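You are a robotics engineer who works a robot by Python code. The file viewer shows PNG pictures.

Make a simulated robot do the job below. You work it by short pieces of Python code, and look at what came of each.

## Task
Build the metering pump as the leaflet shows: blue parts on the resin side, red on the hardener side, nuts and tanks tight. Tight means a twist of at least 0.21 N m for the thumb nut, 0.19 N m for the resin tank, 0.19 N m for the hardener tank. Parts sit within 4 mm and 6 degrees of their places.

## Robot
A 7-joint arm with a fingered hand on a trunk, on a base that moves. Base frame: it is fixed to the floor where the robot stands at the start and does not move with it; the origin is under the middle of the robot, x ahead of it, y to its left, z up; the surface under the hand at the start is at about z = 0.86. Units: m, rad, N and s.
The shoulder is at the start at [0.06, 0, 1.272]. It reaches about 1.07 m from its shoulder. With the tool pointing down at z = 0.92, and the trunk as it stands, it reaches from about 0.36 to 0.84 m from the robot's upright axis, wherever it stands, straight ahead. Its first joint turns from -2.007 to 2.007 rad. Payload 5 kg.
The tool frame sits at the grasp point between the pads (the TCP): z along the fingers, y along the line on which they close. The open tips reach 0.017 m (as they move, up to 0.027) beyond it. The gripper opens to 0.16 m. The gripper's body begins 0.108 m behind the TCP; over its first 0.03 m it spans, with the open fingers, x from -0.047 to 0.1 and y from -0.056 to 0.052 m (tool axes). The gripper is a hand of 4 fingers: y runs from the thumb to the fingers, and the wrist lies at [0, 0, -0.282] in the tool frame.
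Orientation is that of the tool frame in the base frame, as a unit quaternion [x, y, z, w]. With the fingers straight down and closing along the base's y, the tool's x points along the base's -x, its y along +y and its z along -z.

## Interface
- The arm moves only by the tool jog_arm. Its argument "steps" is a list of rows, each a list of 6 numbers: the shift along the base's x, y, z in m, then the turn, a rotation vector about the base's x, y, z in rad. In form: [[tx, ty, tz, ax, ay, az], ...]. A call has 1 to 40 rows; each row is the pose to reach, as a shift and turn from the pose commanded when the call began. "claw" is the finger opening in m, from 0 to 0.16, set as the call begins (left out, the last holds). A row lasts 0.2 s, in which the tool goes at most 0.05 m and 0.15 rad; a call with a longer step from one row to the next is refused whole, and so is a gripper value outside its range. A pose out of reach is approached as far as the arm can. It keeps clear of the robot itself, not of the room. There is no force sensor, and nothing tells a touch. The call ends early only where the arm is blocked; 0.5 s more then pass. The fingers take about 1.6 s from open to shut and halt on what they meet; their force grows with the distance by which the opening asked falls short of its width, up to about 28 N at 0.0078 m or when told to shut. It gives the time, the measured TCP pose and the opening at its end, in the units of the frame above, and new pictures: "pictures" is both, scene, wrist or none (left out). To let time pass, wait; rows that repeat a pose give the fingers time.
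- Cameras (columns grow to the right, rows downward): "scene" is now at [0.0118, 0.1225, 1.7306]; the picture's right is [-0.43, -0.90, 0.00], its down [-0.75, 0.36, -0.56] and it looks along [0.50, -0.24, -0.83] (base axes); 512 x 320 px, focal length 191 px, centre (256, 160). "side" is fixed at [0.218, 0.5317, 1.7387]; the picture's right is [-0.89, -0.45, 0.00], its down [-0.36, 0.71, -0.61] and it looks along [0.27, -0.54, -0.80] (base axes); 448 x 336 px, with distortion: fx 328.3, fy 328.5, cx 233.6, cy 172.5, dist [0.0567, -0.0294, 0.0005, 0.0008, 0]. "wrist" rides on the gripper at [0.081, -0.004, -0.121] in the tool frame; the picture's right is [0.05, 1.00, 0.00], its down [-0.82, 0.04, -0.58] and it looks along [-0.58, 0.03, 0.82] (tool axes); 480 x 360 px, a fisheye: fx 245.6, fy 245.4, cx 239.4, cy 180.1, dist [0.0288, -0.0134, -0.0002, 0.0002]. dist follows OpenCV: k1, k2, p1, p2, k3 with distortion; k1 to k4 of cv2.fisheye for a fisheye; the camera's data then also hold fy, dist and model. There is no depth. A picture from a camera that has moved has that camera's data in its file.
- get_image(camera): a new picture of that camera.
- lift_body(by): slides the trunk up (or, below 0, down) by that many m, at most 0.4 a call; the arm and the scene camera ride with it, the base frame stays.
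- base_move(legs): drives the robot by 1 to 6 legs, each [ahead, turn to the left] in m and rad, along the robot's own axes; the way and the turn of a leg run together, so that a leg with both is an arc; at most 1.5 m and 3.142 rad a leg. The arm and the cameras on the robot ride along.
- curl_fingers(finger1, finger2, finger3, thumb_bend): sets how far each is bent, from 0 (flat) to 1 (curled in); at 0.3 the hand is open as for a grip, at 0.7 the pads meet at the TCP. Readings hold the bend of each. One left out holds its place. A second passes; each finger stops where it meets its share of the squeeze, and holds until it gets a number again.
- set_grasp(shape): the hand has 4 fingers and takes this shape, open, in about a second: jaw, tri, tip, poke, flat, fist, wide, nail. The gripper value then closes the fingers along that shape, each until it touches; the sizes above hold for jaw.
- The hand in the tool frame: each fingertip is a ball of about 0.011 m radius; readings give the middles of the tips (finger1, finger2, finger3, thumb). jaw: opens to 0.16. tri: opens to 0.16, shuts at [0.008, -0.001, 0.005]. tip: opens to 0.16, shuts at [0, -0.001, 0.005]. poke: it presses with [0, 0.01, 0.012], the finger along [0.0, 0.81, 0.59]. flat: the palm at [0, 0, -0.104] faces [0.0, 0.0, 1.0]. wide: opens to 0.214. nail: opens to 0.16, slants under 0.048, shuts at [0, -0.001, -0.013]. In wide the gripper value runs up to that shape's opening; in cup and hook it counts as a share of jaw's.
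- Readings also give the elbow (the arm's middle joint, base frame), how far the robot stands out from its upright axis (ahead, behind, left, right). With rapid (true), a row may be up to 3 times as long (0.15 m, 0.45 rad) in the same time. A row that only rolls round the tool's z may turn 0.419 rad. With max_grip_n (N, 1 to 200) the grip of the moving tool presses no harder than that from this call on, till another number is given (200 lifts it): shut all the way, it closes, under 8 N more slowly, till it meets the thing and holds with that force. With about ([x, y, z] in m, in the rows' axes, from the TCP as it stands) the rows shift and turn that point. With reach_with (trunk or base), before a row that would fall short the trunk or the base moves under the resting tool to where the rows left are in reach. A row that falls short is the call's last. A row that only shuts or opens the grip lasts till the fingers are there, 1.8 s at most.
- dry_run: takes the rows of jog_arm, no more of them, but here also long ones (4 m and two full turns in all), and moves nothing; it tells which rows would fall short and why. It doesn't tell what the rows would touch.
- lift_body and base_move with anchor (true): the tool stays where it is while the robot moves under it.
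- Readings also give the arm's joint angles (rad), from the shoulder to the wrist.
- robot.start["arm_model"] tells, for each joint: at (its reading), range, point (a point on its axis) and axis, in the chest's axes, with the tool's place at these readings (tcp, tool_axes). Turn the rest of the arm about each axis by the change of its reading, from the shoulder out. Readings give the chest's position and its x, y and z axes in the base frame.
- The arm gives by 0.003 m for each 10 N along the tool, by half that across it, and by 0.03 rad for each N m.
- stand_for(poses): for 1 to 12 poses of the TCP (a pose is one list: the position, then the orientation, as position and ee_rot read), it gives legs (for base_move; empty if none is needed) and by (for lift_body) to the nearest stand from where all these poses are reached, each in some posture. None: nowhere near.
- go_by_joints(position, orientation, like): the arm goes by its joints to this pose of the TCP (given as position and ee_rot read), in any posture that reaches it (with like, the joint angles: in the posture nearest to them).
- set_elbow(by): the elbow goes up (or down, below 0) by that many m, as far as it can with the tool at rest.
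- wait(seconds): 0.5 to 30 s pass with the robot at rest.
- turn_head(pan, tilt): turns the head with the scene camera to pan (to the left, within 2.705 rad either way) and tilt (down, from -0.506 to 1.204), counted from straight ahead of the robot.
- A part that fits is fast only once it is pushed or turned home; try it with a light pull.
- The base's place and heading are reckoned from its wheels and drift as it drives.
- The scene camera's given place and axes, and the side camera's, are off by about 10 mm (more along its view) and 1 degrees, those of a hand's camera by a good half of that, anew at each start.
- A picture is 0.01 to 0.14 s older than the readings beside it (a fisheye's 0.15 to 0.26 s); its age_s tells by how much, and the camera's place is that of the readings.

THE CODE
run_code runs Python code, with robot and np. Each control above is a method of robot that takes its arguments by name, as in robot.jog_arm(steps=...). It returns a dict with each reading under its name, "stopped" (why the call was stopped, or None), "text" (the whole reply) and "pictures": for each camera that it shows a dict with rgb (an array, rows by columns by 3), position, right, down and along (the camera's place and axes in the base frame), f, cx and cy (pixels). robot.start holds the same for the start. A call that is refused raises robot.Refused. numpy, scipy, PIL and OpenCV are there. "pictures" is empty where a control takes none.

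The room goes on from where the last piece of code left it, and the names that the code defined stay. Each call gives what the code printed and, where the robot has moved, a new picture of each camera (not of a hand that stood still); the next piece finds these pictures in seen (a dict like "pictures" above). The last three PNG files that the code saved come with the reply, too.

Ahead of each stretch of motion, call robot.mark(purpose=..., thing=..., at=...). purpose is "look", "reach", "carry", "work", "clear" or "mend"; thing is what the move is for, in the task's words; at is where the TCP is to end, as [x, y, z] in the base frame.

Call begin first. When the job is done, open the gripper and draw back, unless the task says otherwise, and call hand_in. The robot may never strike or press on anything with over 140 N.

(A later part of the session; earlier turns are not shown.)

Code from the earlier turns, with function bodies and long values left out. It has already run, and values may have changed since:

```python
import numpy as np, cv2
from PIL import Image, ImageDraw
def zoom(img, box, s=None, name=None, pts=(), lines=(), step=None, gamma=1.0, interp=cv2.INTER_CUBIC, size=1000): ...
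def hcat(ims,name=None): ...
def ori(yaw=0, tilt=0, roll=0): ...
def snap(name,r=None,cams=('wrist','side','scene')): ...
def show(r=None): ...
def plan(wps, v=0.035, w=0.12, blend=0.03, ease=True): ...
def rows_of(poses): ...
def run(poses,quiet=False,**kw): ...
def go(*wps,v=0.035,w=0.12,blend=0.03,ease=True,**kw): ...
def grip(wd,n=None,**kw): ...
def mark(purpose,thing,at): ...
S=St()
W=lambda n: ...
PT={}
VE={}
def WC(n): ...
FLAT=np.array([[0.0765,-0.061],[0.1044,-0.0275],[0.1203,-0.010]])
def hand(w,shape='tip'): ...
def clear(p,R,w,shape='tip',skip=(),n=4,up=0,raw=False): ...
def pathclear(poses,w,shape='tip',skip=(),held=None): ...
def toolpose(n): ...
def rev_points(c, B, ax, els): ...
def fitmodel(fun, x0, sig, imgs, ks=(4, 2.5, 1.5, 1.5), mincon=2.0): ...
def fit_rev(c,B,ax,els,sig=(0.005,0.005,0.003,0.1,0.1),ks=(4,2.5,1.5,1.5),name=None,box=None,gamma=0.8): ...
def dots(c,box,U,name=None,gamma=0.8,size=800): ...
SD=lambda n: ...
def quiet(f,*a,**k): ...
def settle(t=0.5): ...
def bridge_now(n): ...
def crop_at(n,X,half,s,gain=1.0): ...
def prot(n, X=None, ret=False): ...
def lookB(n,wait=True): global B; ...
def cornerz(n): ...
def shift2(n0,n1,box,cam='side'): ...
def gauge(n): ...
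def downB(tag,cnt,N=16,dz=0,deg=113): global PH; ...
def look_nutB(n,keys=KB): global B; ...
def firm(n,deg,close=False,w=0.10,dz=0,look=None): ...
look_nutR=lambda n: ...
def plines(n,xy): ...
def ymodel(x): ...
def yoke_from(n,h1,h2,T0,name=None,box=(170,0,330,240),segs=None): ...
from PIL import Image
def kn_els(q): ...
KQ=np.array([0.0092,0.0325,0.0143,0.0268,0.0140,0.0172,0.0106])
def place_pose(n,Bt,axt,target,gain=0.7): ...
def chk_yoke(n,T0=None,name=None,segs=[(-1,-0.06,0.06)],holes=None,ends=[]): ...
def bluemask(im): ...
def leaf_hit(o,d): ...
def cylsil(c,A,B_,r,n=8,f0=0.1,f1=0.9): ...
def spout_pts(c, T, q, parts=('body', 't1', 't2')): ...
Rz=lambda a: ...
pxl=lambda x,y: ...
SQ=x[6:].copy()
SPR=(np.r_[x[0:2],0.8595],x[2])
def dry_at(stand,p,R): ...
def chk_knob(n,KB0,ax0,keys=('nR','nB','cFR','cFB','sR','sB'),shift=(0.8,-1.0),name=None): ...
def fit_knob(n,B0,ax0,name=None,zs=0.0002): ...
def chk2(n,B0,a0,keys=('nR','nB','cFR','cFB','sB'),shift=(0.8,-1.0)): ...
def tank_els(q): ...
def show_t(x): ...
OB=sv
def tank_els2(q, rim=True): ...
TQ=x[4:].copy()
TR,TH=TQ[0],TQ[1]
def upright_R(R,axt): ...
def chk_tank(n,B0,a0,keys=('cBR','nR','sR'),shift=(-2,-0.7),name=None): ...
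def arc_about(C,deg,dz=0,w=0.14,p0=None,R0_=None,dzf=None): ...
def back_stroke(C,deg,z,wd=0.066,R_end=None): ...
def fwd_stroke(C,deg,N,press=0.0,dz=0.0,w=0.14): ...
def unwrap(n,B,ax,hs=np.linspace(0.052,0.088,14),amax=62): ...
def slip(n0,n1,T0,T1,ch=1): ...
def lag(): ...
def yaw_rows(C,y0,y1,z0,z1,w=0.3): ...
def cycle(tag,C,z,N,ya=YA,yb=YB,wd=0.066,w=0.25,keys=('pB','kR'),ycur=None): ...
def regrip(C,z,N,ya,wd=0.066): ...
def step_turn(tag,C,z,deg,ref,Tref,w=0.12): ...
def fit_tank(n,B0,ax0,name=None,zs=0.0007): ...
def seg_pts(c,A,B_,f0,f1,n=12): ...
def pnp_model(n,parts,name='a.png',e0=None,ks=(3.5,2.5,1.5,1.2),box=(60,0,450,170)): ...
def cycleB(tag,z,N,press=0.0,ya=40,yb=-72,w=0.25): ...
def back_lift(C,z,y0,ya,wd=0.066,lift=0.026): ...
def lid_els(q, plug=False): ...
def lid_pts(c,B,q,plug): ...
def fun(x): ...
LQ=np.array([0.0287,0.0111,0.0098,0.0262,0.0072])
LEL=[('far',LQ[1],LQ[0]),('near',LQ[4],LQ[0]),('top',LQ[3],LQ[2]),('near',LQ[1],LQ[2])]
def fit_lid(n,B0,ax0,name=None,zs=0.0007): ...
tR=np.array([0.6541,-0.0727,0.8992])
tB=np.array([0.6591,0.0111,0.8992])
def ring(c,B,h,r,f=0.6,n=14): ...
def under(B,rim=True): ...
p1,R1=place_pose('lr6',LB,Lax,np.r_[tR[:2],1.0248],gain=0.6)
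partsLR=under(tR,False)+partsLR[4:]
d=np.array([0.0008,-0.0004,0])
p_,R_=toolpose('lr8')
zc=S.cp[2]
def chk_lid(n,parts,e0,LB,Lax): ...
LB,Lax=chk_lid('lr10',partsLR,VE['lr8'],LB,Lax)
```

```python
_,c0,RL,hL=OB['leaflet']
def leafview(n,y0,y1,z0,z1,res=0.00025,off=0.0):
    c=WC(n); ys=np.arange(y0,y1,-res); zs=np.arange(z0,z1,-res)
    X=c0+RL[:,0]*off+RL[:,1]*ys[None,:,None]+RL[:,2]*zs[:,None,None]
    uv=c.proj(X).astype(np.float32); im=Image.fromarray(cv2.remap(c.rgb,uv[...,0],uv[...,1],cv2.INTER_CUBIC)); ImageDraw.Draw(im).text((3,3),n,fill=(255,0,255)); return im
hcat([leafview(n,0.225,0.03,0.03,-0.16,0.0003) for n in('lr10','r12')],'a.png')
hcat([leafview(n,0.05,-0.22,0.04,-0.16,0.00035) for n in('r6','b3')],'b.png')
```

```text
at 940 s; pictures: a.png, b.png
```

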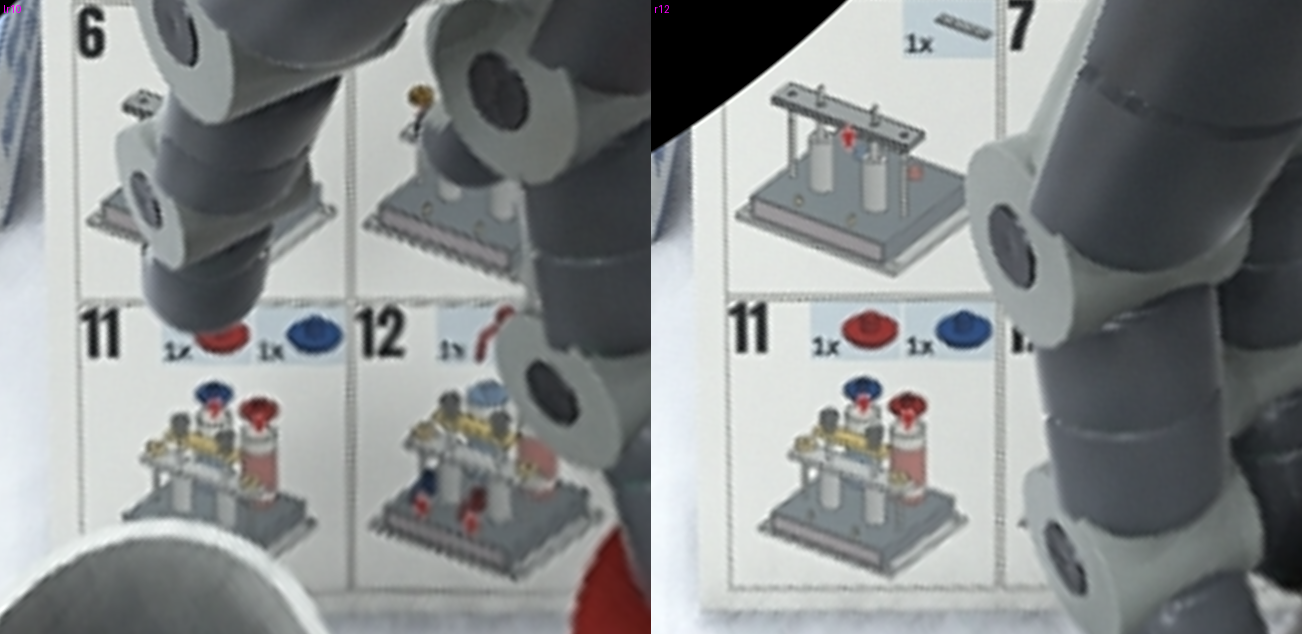

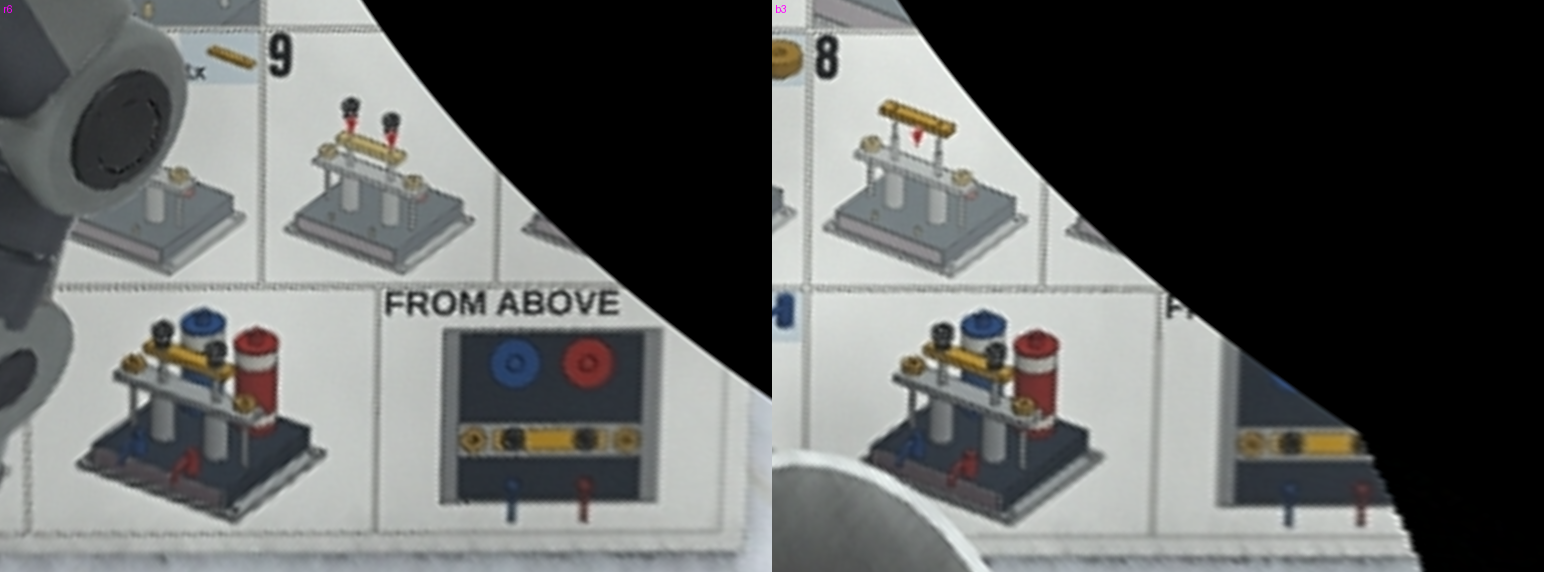

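```python
go((S.cp+[0,0,0.0025],None),v=0.003); settle(); snap('lr11')
LB,Lax=chk_lid('lr11',partsLR,VE['lr8'],LB,Lax)
print(shift2('lr9','lr11',(186,124,198,131)))
```

```text
t=941.6 stop None p [ 0.652  -0.0729  1.0505] err mm [-2.  -0.8 -0.9] rot err mrad [ 2.6 -0.6 -7.1] w 0.0155 bend [0.27, 0.66, 0.27, 0.67]
   tips [[0.0299, 0.0937, 0.0047], [0.0002, 0.0183, 0.0056], [-0.0305, 0.0934, 0.0049], [-0.0002, -0.0183, 0.0036]] J [0.583, 0.389, 0.459, 2.149, -0.447, 0.75, -0.703] chest [0.1581, 0.0008, 1.2747]
lr11 pinch [-0.0008  0.0027  0.0077] foot [-0.001   0.0027  0.0297] ax [ 0.008 -0.002 -1.   ] sd [ 0.2  0.2  0.4  5.7 13.9] res 0.12
pnp lr11 [ 2.   0.1 -1.3 -0.5 -1.2 -0.3] sd [0.1 0.1 0.2 1.1 1.1 1.3] res 0.11
  true tcp [ 0.6511 -0.0742  1.0495] true-cmd mm [-2.9 -2.1 -1.9] rot mrad [ 4.7  1.1 -3.3]
lid foot world [ 0.6543 -0.0731  1.0198] axis [-0.0192 -0.0109  0.9998]
[ 0.99  0.19 -0.44]
at 942 s; pictures: scene, wrist, side
```

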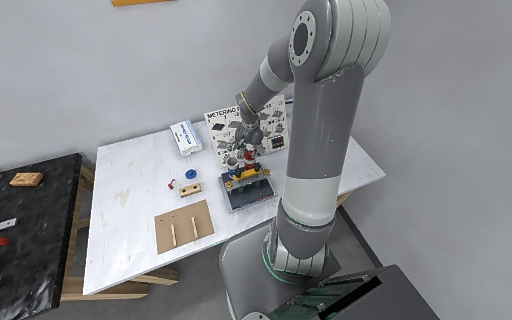

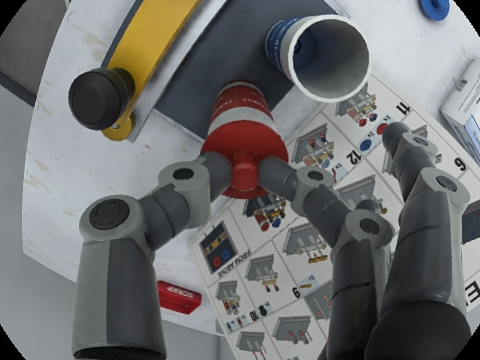

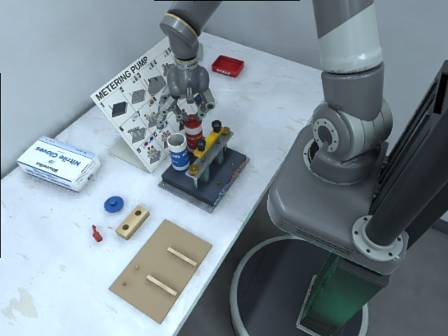

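```python
go((np.r_[S.cp[:2],zc-0.003],None),v=0.004)
mark('clear','red lid',S.cp+[0,0,0.04])
run([(np.r_[S.cp[:2],zc+0.0003],S.cR)],claw=0.036)
run([(S.cp,S.cR)]*2,quiet=True); snap('lr12')
OB['lidRi']=('c',tR[0],tR[1],0.0287,1.023,1.0275); OB['lidRik']=('c',tR[0],tR[1],0.01,1.023,1.045)
LBp=np.array([0.7815,0.2125,0.8595])+[0.002,0.001,0]
OB['lidB']=('c',LBp[0],LBp[1],0.0287,0.86,0.871); OB['lidBk']=('c',LBp[0],LBp[1],0.01,0.86,0.888)
OB['block']=('b',0.691,0.2387,0.02,0.05,-3.6,0.86,0.884)
c=WC('lr6'); print('glove box corner',c.atz([(433,108),(465,56)],0.8595).round(3))
for yaw in range(-120,91,15):
    print(yaw,clear(np.r_[LBp[:2],0.8905],ori(yaw),0.036,'tip',skip=('lidB','table'),up=0.06,n=3))
```

```text
t=943.1 stop None p [ 0.6529 -0.0716  1.048 ] err mm [-1.1  0.5  4.6] rot err mrad [ 0.9  0.4 -8.9] w 0.0156 bend [0.27, 0.66, 0.27, 0.67]
   tips [[0.0299, 0.0937, 0.0047], [-0.0002, 0.0188, 0.0061], [-0.0305, 0.0934, 0.0049], [-0.0004, -0.0172, 0.0031]] J [0.574, 0.398, 0.452, 2.149, -0.454, 0.742, -0.688] chest [0.1576, 0.001, 1.2748]
t=943.8 stop None p [ 0.6514 -0.0739  1.0478] err mm [-2.6 -1.8  1.1] rot err mrad [ 2.6 -0.6 -5.4] w 0.0198 bend [0.27, 0.64, 0.27, 0.66]
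   tips [[0.0299, 0.0937, 0.0047], [-0.0001, 0.0223, 0.0059], [-0.0305, 0.0934, 0.0049], [0.0004, -0.0188, 0.0024]] J [0.579, 0.394, 0.454, 2.15, -0.45, 0.742, -0.696] chest [0.1579, 0.0008, 1.2745]
glove box corner [[0.926 0.109 0.86 ]
 [0.911 0.227 0.859]]
-120 gloves/f1_tip -19 block/th_tip 30 spoutR/th 65
-105 gloves/f1_tip -22 block/th_tip 27 spoutR/th_tip 75
-90 gloves/f3_tip -20 block/th_tip 26 spoutR/th_tip 85
-75 gloves/f3_tip -22 block/th_tip 28 spoutR/th_tip 94
-60 gloves/f3_tip -15 block/th_tip 32 spoutR/f2_tip 91
-45 gloves/f3_tip 3 block/th_tip 38 spoutR/f1 72
-30 gloves/f3 32 block/th_tip 46 spoutR/f1 48
-15 spoutR/f1_tip 23 block/th_tip 55 gloves/f3 56
0 spoutR/f1_tip 1 block/f1_tip 49 leaflet/th 71
15 spoutR/f1_tip 7 block/f1_tip 28 leaflet/th 72
30 spoutR/f3_tip -0 block/f1_tip 11 gloves/th 61
45 block/f1_tip 6 spoutR/f3_tip 10 gloves/th 49
60 block/f1_tip 7 spoutR/f3_tip 36 gloves/th 40
75 block/f3_tip 6 gloves/th 34 card/f1_tip 44
90 block/f3_tip 8 gloves/th 33 card/f3_tip 46
at 945 s; pictures: scene, wrist, side
```

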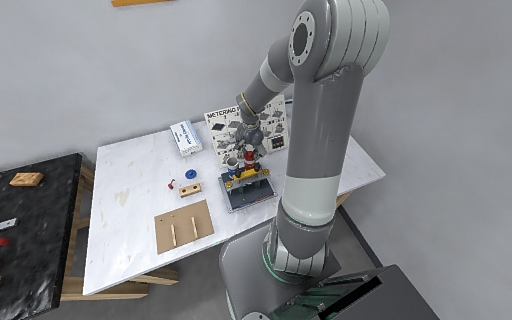

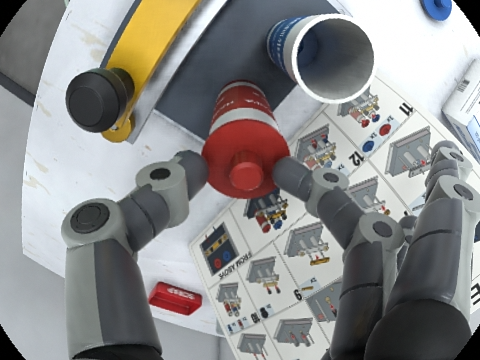

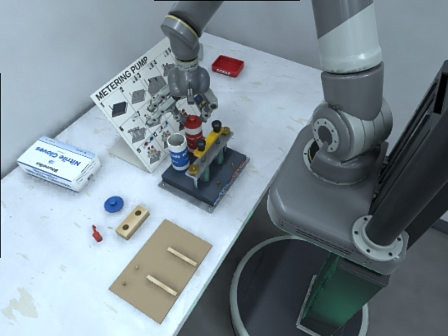

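```python
Rl=ori(-25); ph=np.r_[LBp[:2],0.918]
wps=[(S.cp+[0,0,0.045],ori(-56)),(np.array([0.70,0.06,1.10]),ori(-35)),(ph+[-0.008,-0.01,0.07],Rl),(ph,Rl)]
poses=plan(wps,v=0.04,w=0.12,blend=0.025); print(pathclear(poses,0.036,'tip'))
r=robot.dry_run(steps=rows_of(poses)); print(r['text'][:100])
if 'every row' in r['text']:
    mark('reach','blue lid',np.r_[LBp[:2],0.89])
    run(poses); settle(); snap('lb0')
    B,ax,im=fit_rev(WC('lb0'),LBp,[0,0,1],LEL,sig=(0.004,0.004,0.001,0.002,0.002),ks=(5,3,1.5,1.2),name='a.png',gamma=0.7)
    Image.fromarray(W('lb0').rgb).resize((960,720),Image.LANCZOS).save('b.png')
```

```text
lidRik/f2_tip@0 7 lidRi/th_tip@0 11 tankRi/th_tip@0 15 lidBk/f2_tip@13 19 lidB/th_tip@13 30 of 14 rows
every row is in reach
fingertips at the last pose, as now bent (base frame): [[0.807, 0.338, 0.931],
t=948.0 stop None p [0.7819 0.2116 0.9181] err mm [-1.6 -1.9  0.1] rot err mrad [ 1.5 -2.4 -9.5] w 0.0366 bend [0.02, 0.61, 0.01, 0.61]
   tips [[0.0296, 0.1241, -0.0149], [-0.0003, 0.0291, 0.0068], [-0.0299, 0.1249, -0.0147], [-0.0003, -0.0311, 0.0044]] J [-0.038, 0.963, 0.456, 1.574, -0.794, 0.855, -0.599] chest [0.1581, 0.0008, 1.2749]
fit B [0.7799 0.2124 0.8605] ax [-0.0003  0.0004  1.    ] sd [0.2 0.1 0.3 1.9 2. ] res 0.15
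at 948 s; pictures: scene, wrist, side, a.png, b.png
```

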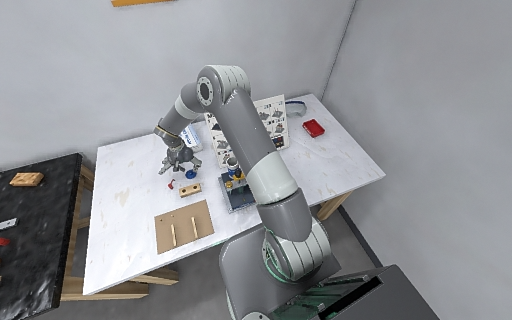

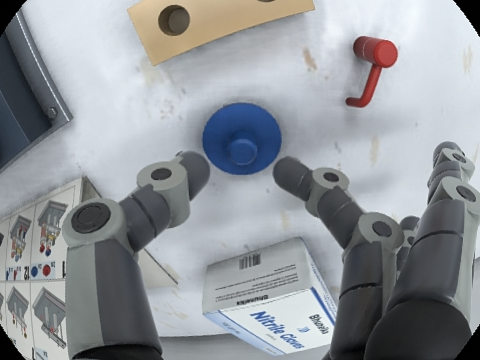

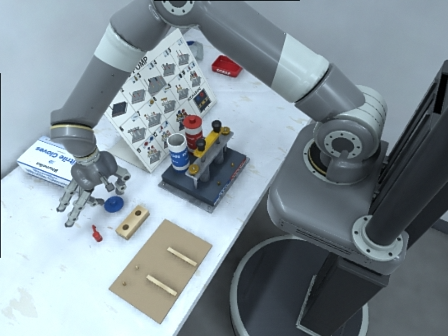

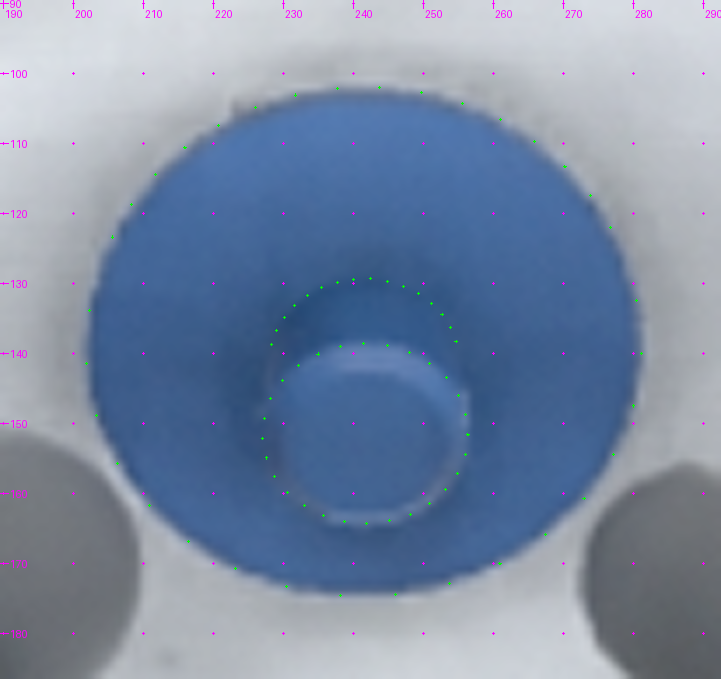

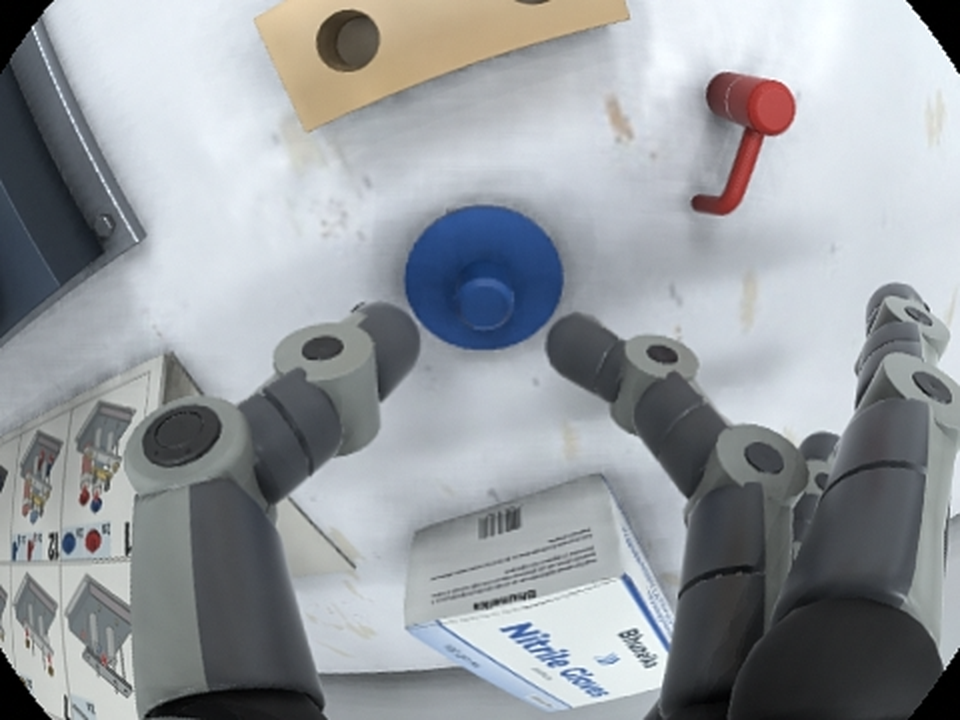

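```python
p_,R_=toolpose('lb0'); g=R_.inv().apply(B+[0,0,LQ[1]]-p_); print(g)
pg=S.cp+Rl.apply(g-np.array([0,0.001,0.0195]))
go((pg,Rl),v=0.012); settle(); snap('lb1')
B1,ax,im=fit_rev(WC('lb1'),B,[0,0,1],LEL,sig=(0.003,0.003,0.002,0.002,0.002),ks=(3,2,1.5,1.2),name='a.png',gamma=0.7)
p_,R_=toolpose('lb1'); g=R_.inv().apply(B1+[0,0,LQ[1]]-p_); print('disc top centre in tool',g)
```

```text
[0.0022 0.0014 0.0441]
t=949.7 stop None p [0.7781 0.214  0.8925] err mm [-3.6 -0.8 -0.9] rot err mrad [ 1.5 -2.4 -9.5] w 0.0366 bend [0.02, 0.61, 0.01, 0.61]
   tips [[0.0296, 0.1241, -0.0149], [-0.0003, 0.0291, 0.0068], [-0.0299, 0.1249, -0.0147], [-0.0003, -0.0311, 0.0044]] J [-0.04, 1.009, 0.459, 1.567, -0.829, 0.826, -0.555] chest [0.1582, 0.0009, 1.274]
fit B [0.7801 0.2124 0.8616] ax [-0.0003  0.0004  1.    ] sd [0.2 0.1 0.3 1.9 2. ] res 0.19
disc top centre in tool [-0.0009  0.0007  0.0205]
at 950 s; pictures: scene, wrist, side, a.png
```

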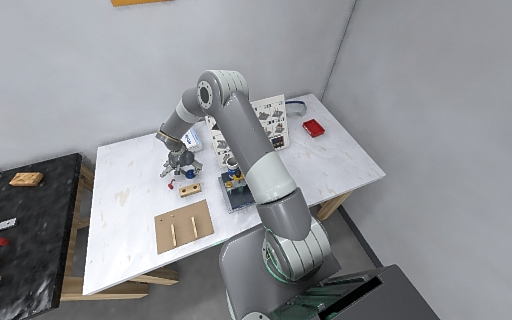

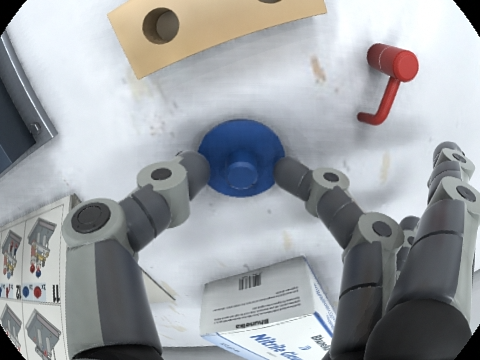

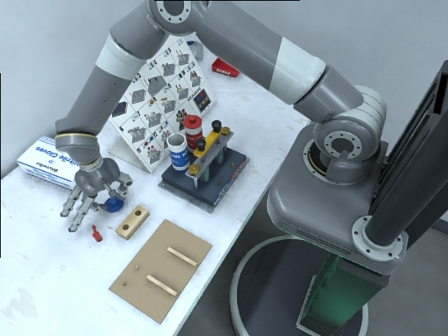

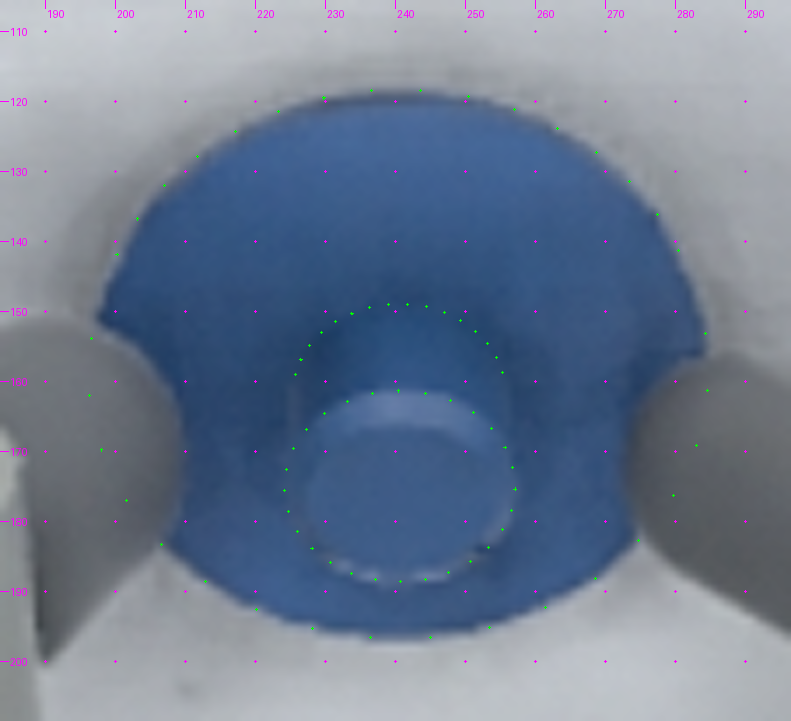

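```python
go((S.cp+Rl.apply([-0.0005,0,0.0015]),None))
grip(0.0,15); settle(); snap('lb2'); show()
LB,Lax=fit_lid('lb2',np.array([-0.0003,0.0015,0.030]),[0,0,-1],'a.png',zs=0.002)
```

```text
t=950.8 stop None p [0.78   0.2133 0.892 ] err mm [-2.1 -1.3  0.1] rot err mrad [ 1.5 -2.4 -9.5] w 0.0366 bend [0.02, 0.61, 0.01, 0.61]
   tips [[0.0296, 0.1241, -0.0149], [-0.0003, 0.0291, 0.0068], [-0.0299, 0.1249, -0.0147], [-0.0003, -0.0311, 0.0044]] J [-0.04, 1.014, 0.457, 1.562, -0.829, 0.826, -0.559] chest [0.1582, 0.0008, 1.274]
t=951.9 stop None p [0.78   0.2132 0.8925] err mm [-2.1 -1.4  0.6] rot err mrad [ 1.1 -4.3 -9.5] w 0.014 bend [0.02, 0.66, 0.01, 0.66]
   tips [[0.0296, 0.1241, -0.0149], [-0.0002, 0.0198, 0.0075], [-0.0299, 0.1249, -0.0147], [0.0003, -0.0206, 0.0038]] J [-0.04, 1.012, 0.457, 1.562, -0.829, 0.826, -0.559] chest [0.158, 0.0007, 1.274]
t=952.4 stop None p [0.78   0.2133 0.8919] err mm [-2.1 -1.3  0. ] rot err mrad [ 1.1 -4.3 -9.5] w 0.0158 bend [0.11, 0.67, 0.1, 0.66]
   tips [[0.03, 0.1139, -0.0053], [0.0001, 0.0165, 0.0062], [-0.0305, 0.1142, -0.0061], [0.0006, -0.0199, 0.0039]] J [-0.04, 1.014, 0.457, 1.562, -0.829, 0.826, -0.559] chest [0.1582, 0.0008, 1.274]
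lb2 pinch [0.0005 0.0004 0.0075] foot [0.0003 0.0006 0.0295] ax [ 0.012  -0.0079 -0.9999] sd [ 0.2  0.2  0.4  6.1 16.3] res 0.17
at 952 s; pictures: scene, wrist, side, a.png
```

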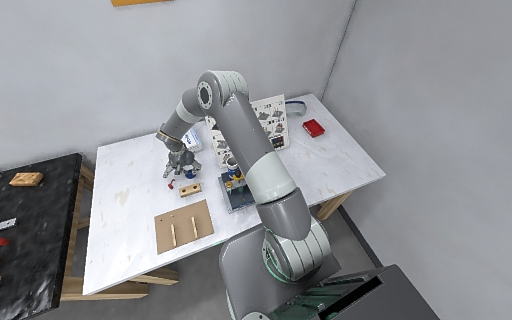

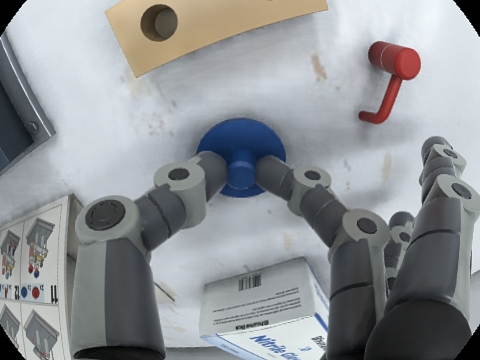

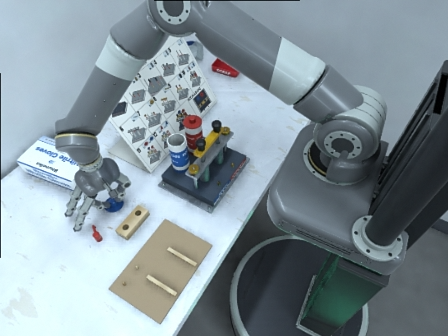

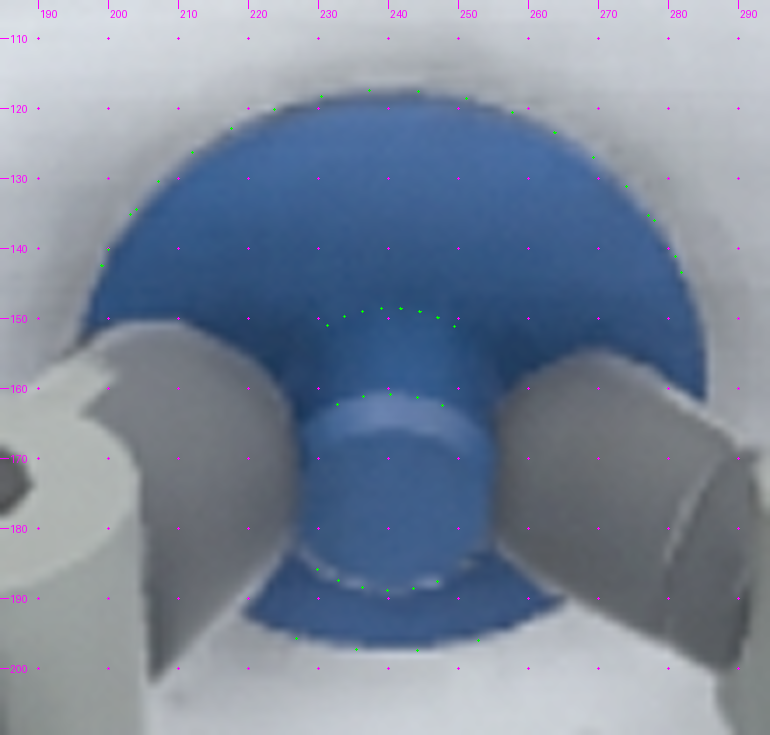

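```python
OB.pop('lidB',None); OB.pop('lidBk',None)
Rlp=upright_R(ori(-25),Lax)
ph=np.r_[tB[:2],1.0232+0.011]-Rlp.apply(LB)+np.array([0.002,0.0015,0.001])
mark('carry','blue lid',ph+[0,0,-0.018])
held=np.array([np.r_[LB+Lax*0.005+[0.024*np.cos(a),0.024*np.sin(a),0],0.005] for a in np.linspace(0,2*np.pi,12,endpoint=False)])
wps=[(S.cp+[-0.003,-0.003,0.05],Rl),(np.array([0.70,0.10,1.085]),Rlp),(ph+[0.005,0.012,0.015],Rlp),(ph,Rlp)]
poses=plan(wps,v=0.033,w=0.1,blend=0.025); print(pathclear(poses,0.02,'tip',held=held,skip=('table',)))
run(poses); settle(); snap('lb3')
LB,Lax=fit_lid('lb3',LB,Lax,'b.png')
Image.fromarray(W('lb3').rgb).resize((960,720),Image.LANCZOS).save('a.png')
```

```text
tankBi/held@12 11 lidRi/held@12 31 tankRi/held@12 34 lidRik/th_tip@12 42 gloves/f3@0 42 of 13 rows
t=955.5 stop None p [0.6608 0.0129 1.0662] err mm [-0.7  0.9  1.5] rot err mrad [ 2.   4.2 -3.2] w 0.0153 bend [0.27, 0.67, 0.27, 0.66]
   tips [[0.0299, 0.0953, 0.0044], [0.0001, 0.0165, 0.0062], [-0.0298, 0.0939, 0.0034], [0.0006, -0.0199, 0.0039]] J [0.531, 0.415, 0.642, 2.108, -0.592, 0.869, -1.012] chest [0.158, 0.0007, 1.2742]
lb3 pinch [0.0007 0.0003 0.0071] foot [0.0005 0.0003 0.0291] ax [ 0.0077  0.0019 -1.    ] sd [ 0.2  0.2  0.4  6.5 18.7] res 0.20
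at 956 s; pictures: scene, wrist, side, b.png, a.png
```

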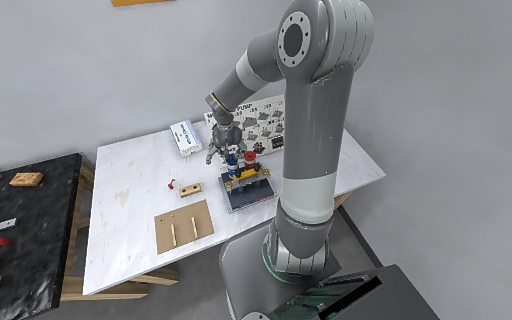

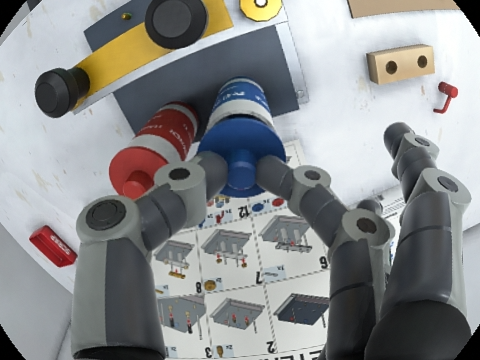

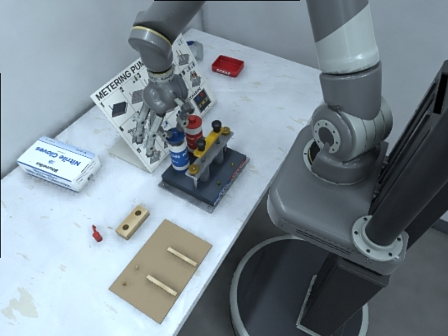

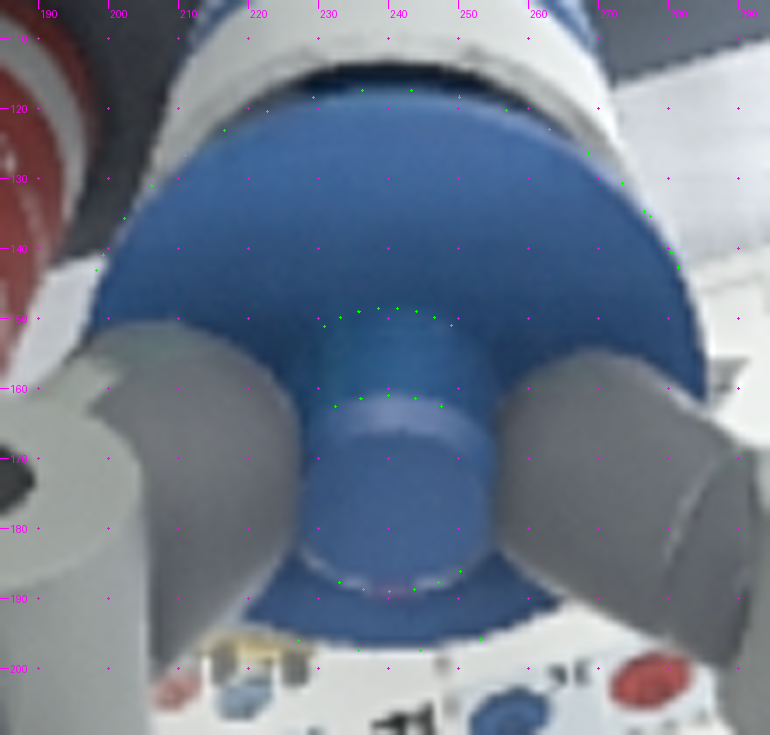

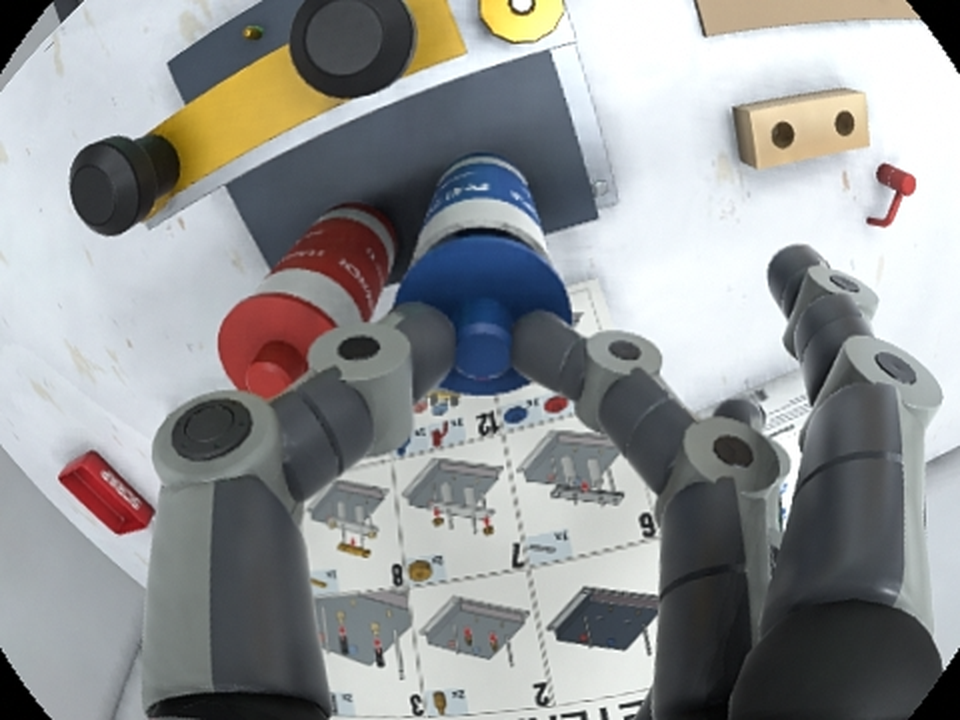

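```python
rest=[lambda c:rev_points(c,tR,[0,0,1],[('near',TQ[5],TR),('near',TQ[4],TR)]),lambda c:seg_pts(c,PT['cBR'],PT['cFR'],0.28,0.5),lambda c:seg_pts(c,PT['cBB'],PT['cFB'],0.03,0.45),lambda c:seg_pts(c,PT['cBB'],PT['cBR'],0.02,0.14,6),lambda c:seg_pts(c,PT['cFR'],PT['cFB'],0.02,0.25,8),
      lambda c:rev_points(c,PT['kR']-[0,0,0.0325],[0,0,1],[('top',KQ[1],KQ[0])])]
e=pnp_model('lb3',under(tB)+rest,box=(30,0,330,170))
p_,R_=toolpose('lb3'); print('lid foot world',p_+R_.apply(LB),'axis',R_.apply(Lax),'mouth',tB+[0,0,TH])
p1,R1=place_pose('lb3',LB,Lax,np.r_[tB[:2],1.0248],gain=0.6); print((p1-S.cp)*1000)
if np.linalg.norm((p1-S.cp)[:2])<0.004:
    go((p1,R1),v=0.004); settle(); snap('lb4')
    partsLB=under(tB,False)+rest
    LB,Lax=chk_lid('lb4',partsLB,VE['lb3'],LB,Lax)
```

```text
pnp lb3 [ 0.4 -0.4 -0.8  2.   2.   1.7] sd [0.1 0.1 0.2 0.9 0.9 1. ] res 0.21
  true tcp [0.6605 0.0105 1.0649] true-cmd mm [-1.  -1.6  0.2] rot mrad [ 2.   6.3 -3.1]
lid foot world [0.6595 0.011  1.0359] axis [0.0144 0.0049 0.9999] mouth [0.6591 0.0111 1.0232]
[ -0.6548   0.0459 -11.0555]
t=957.2 stop None p [0.659  0.0099 1.0517] err mm [-1.9 -2.2 -2. ] rot err mrad [ 0.4  0.2 -7.1] w 0.0153 bend [0.27, 0.67, 0.27, 0.66]
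   tips [[0.0299, 0.0953, 0.0044], [0.0001, 0.0165, 0.0062], [-0.0298, 0.0939, 0.0034], [0.0006, -0.0199, 0.0039]] J [0.522, 0.431, 0.628, 2.128, -0.6, 0.817, -0.981] chest [0.158, 0.0007, 1.2742]
lb4 pinch [0.0006 0.0004 0.0071] foot [0.0005 0.0003 0.0291] ax [ 0.0076  0.003  -1.    ] sd [ 0.2  0.2  0.4  6.8 18.9] res 0.19
pnp lb4 [-1.1  0.2 -0.6  2.7  3.2  0.8] sd [0.1 0.1 0.1 0.9 0.8 1. ] res 0.20
  true tcp [0.6589 0.01   1.0525] true-cmd mm [-1.9 -2.  -1.1] rot mrad [ 3.2  3.6 -2.9]
lid foot world [0.6584 0.0106 1.0234] axis [0.0036 0.0018 1.    ]
at 958 s; pictures: scene, wrist, side, a.png
```

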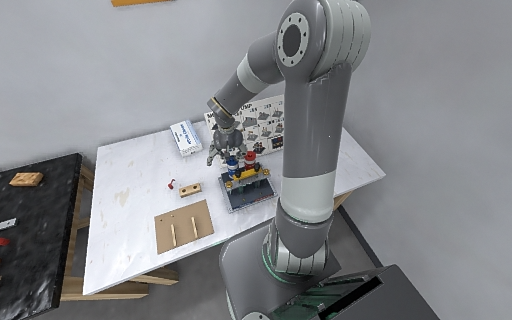

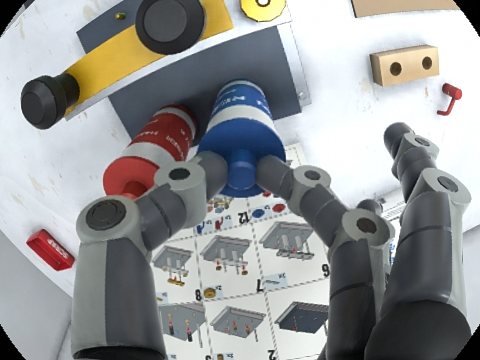

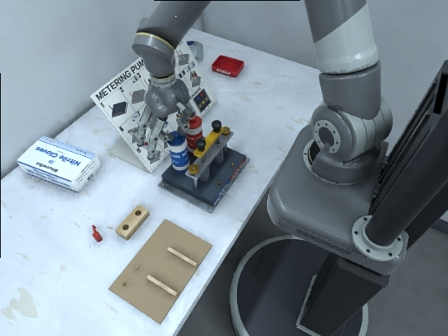

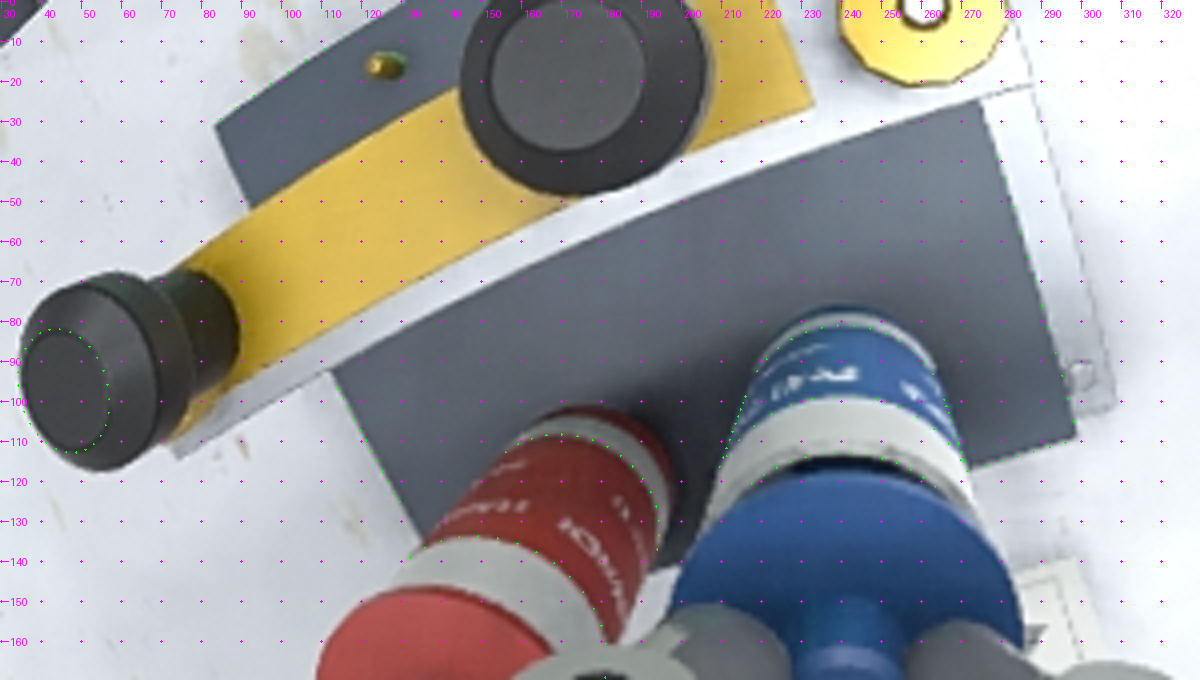

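```python
mark('work','blue lid',S.cp+[0,0,-0.008])
d=np.array([0.0007,0.0005,0])
go((S.cp+d,None),(S.cp+d+[0,0,-0.0078],None),v=0.0025,blend=0.001); settle(); snap('lb5')
LB,Lax=chk_lid('lb5',partsLB,VE['lb4'],LB,Lax)
p_,R_=toolpose('lb5'); zf=(p_+R_.apply(LB))[2]; zc=S.cp[2]
if zf<1.018:
    go((S.cp+[0,0,-0.005],None),v=0.003,max_grip_n=20); settle(); snap('lb6')
    LB,Lax=chk_lid('lb6',partsLB,VE['lb5'],LB,Lax)
```

```text
t=959.0 stop None p [0.6601 0.0118 1.0466] err mm [-1.5 -0.8  0.7] rot err mrad [ 0.4  0.3 -7.5] w 0.0153 bend [0.27, 0.67, 0.27, 0.66]
   tips [[0.0299, 0.0953, 0.0044], [0.0001, 0.0165, 0.0062], [-0.0298, 0.0939, 0.0034], [0.0006, -0.0199, 0.0039]] J [0.511, 0.443, 0.618, 2.128, -0.609, 0.803, -0.963] chest [0.1576, 0.0008, 1.2744]
lb5 pinch [0.0006 0.0005 0.0072] foot [0.0004 0.0003 0.0292] ax [ 0.0102  0.0086 -0.9999] sd [ 0.2  0.2  0.4  6.7 17.6] res 0.15
pnp lb5 [ 0.1 -0.4  0.5  1.2  1.6  1.7] sd [0.1 0.1 0.2 0.9 0.9 1. ] res 0.25
  true tcp [0.6594 0.0103 1.0471] true-cmd mm [-2.2 -2.2  1.2] rot mrad [ 1.1  3.3 -3.5]
lid foot world [0.6589 0.0108 1.0179] axis [0.0033 0.0101 0.9999]
t=960.4 stop None p [0.6601 0.0118 1.0461] err mm [-1.5 -0.8  5.2] rot err mrad [-2.4 -3.2 -7.1] w 0.0164 bend [0.27, 0.67, 0.27, 0.65]
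   tips [[0.0299, 0.0953, 0.0044], [0.0001, 0.0165, 0.0062], [-0.0298, 0.0939, 0.0034], [-0.0003, -0.0196, 0.0033]] J [0.51, 0.445, 0.614, 2.129, -0.611, 0.798, -0.958] chest [0.1551, 0.0001, 1.2742]
lb6 pinch [0.0004 0.0004 0.007 ] foot [0.0003 0.0003 0.029 ] ax [ 0.0074  0.0078 -0.9999] sd [ 0.2  0.2  0.4  7.  16.7] res 0.21
pnp lb6 [-0.  -0.7 -1.2  1.6  2.4  1.9] sd [0.1 0.1 0.2 0.9 0.9 1. ] res 0.27
  true tcp [0.6593 0.0104 1.0466] true-cmd mm [-2.3 -2.2  5.7] rot mrad [ 1.  -0.1 -3.8]
lid foot world [0.659  0.0108 1.0176] axis [0.0022 0.0083 1.    ]
at 961 s; pictures: scene, wrist, side
```

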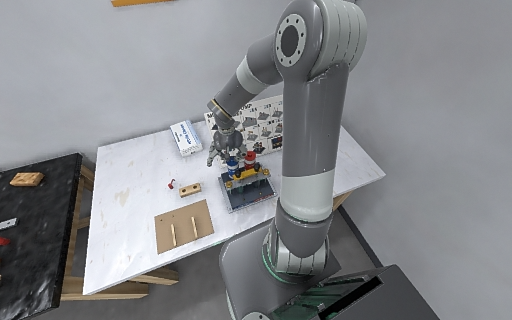

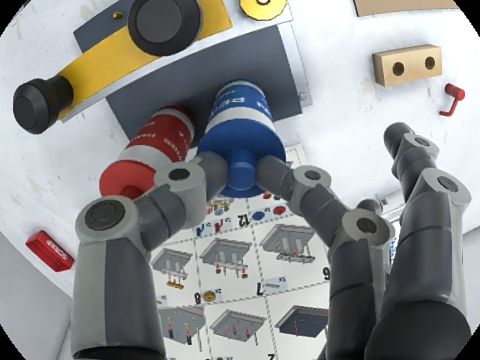

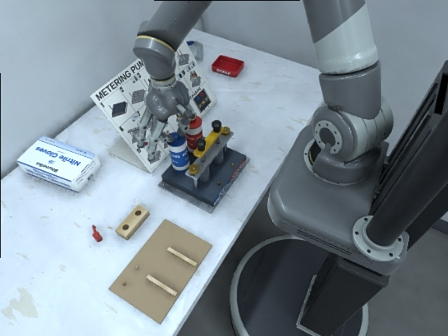

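```python
mark('clear','blue lid',S.cp+[0,0,0.05])
run([(np.r_[S.cp[:2],zc+0.001],S.cR)],claw=0.034,quiet=True)
run([(S.cp,S.cR)]*2+plan([(S.cp+[0,0,0.045],None)],v=0.025)); settle(); snap('lb7')
OB['lidBi']=('c',tB[0],tB[1],0.0287,1.023,1.0275); OB['lidBik']=('c',tB[0],tB[1],0.01,1.023,1.045)
e=pnp_model('lb7',under(tB,False)+rest,name=None,e0=VE['lb5'])
c=WC('lb7')
for X in(tB,tR): fit_rev(c,np.r_[X[:2],1.016],[0,0,1],LEL,sig=(0.0003,0.0003,0.003,0.02,0.02),ks=(3,2,1.5,1.2))
zoom(SD('lb7'),(150,95,240,185),10,'a.png')
_hand=hand
HOLD=np.array([[0.072,-0.059],[0.089,-0.020],[0.095,0.004]])
def hand(w,shape='tip'):
    global FLAT
    if shape=='hold':
        sv=FLAT; FLAT=HOLD; r=_hand(w,'tip'); FLAT=sv; return r
    return _hand(w,shape)
def spout_ob(nm,B,yaw):
    d=np.array([np.cos(yaw),np.sin(yaw)])
    OB[nm]=('c',B[0],B[1],0.009,B[2],B[2]+0.031); m=B[:2]+d*0.024
    OB[nm+'t']=('b',m[0],m[1],0.018,0.0032,np.degrees(yaw),B[2]+0.0215,B[2]+0.028); m=B[:2]+d*0.040
    OB[nm+'e']=('c',m[0],m[1],0.006,B[2],B[2]+0.024)
c=WC('lb1')
def fun(x): return [spout_pts(c,(np.r_[x[0:2],0.8615],Rz(x[2])),SQ)]
x,sdv,tg,res=fitmodel(fun,np.r_[c.atz((406,66),0.8925)[:2],SPR[1]],[.005,.005,.2],[c.rgb],ks=(3,2,1.5,1.2)); print(x,np.degrees(x[2]),res)
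U=fun(x)[0][0]; dots(c,(U[:,0].min()-8,U[:,1].min()-8,U[:,0].max()+8,U[:,1].max()+8),U,'b.png',gamma=0.7,size=700)
SPR=(np.r_[x[:2],0.8595],x[2])
```

```text
t=963.2 stop None p [0.66   0.0138 1.0913] err mm [-1.6  1.2 -0.6] rot err mrad [ 0.4  0.2 -5.1] w 0.0341 bend [0.01, 0.61, 0.02, 0.61]
   tips [[0.0303, 0.1242, -0.0143], [0.0, 0.0278, 0.007], [-0.0306, 0.1251, -0.015], [0.0002, -0.0302, 0.0039]] J [0.56, 0.356, 0.667, 2.105, -0.548, 0.911, -1.072] chest [0.1573, 0.0004, 1.275]
pnp lb7 [ 0.6 -0.8 -0.7  1.1  1.3 -1.5] sd [0.2 0.2 0.2 1.1 1.  1.3] res 0.21
  true tcp [0.6602 0.0114 1.0898] true-cmd mm [-1.3 -1.2 -2.1] rot mrad [ 1.8  4.1 -5. ]
fit B [0.6587 0.0113 1.0175] ax [0.0019 0.0071 1.    ] sd [0.2 0.1 0.4 6.4 7.5] res 0.18
fit B [ 0.6536 -0.0726  1.0172] ax [-0.0089 -0.003   1.    ] sd [ 0.2  0.3  0.4 10.7  7. ] res 0.15
[ 0.7467  0.3201 -0.5568] -31.905135281113072 0.23307988468308355
at 964 s; pictures: scene, wrist, side, a.png, b.png
```

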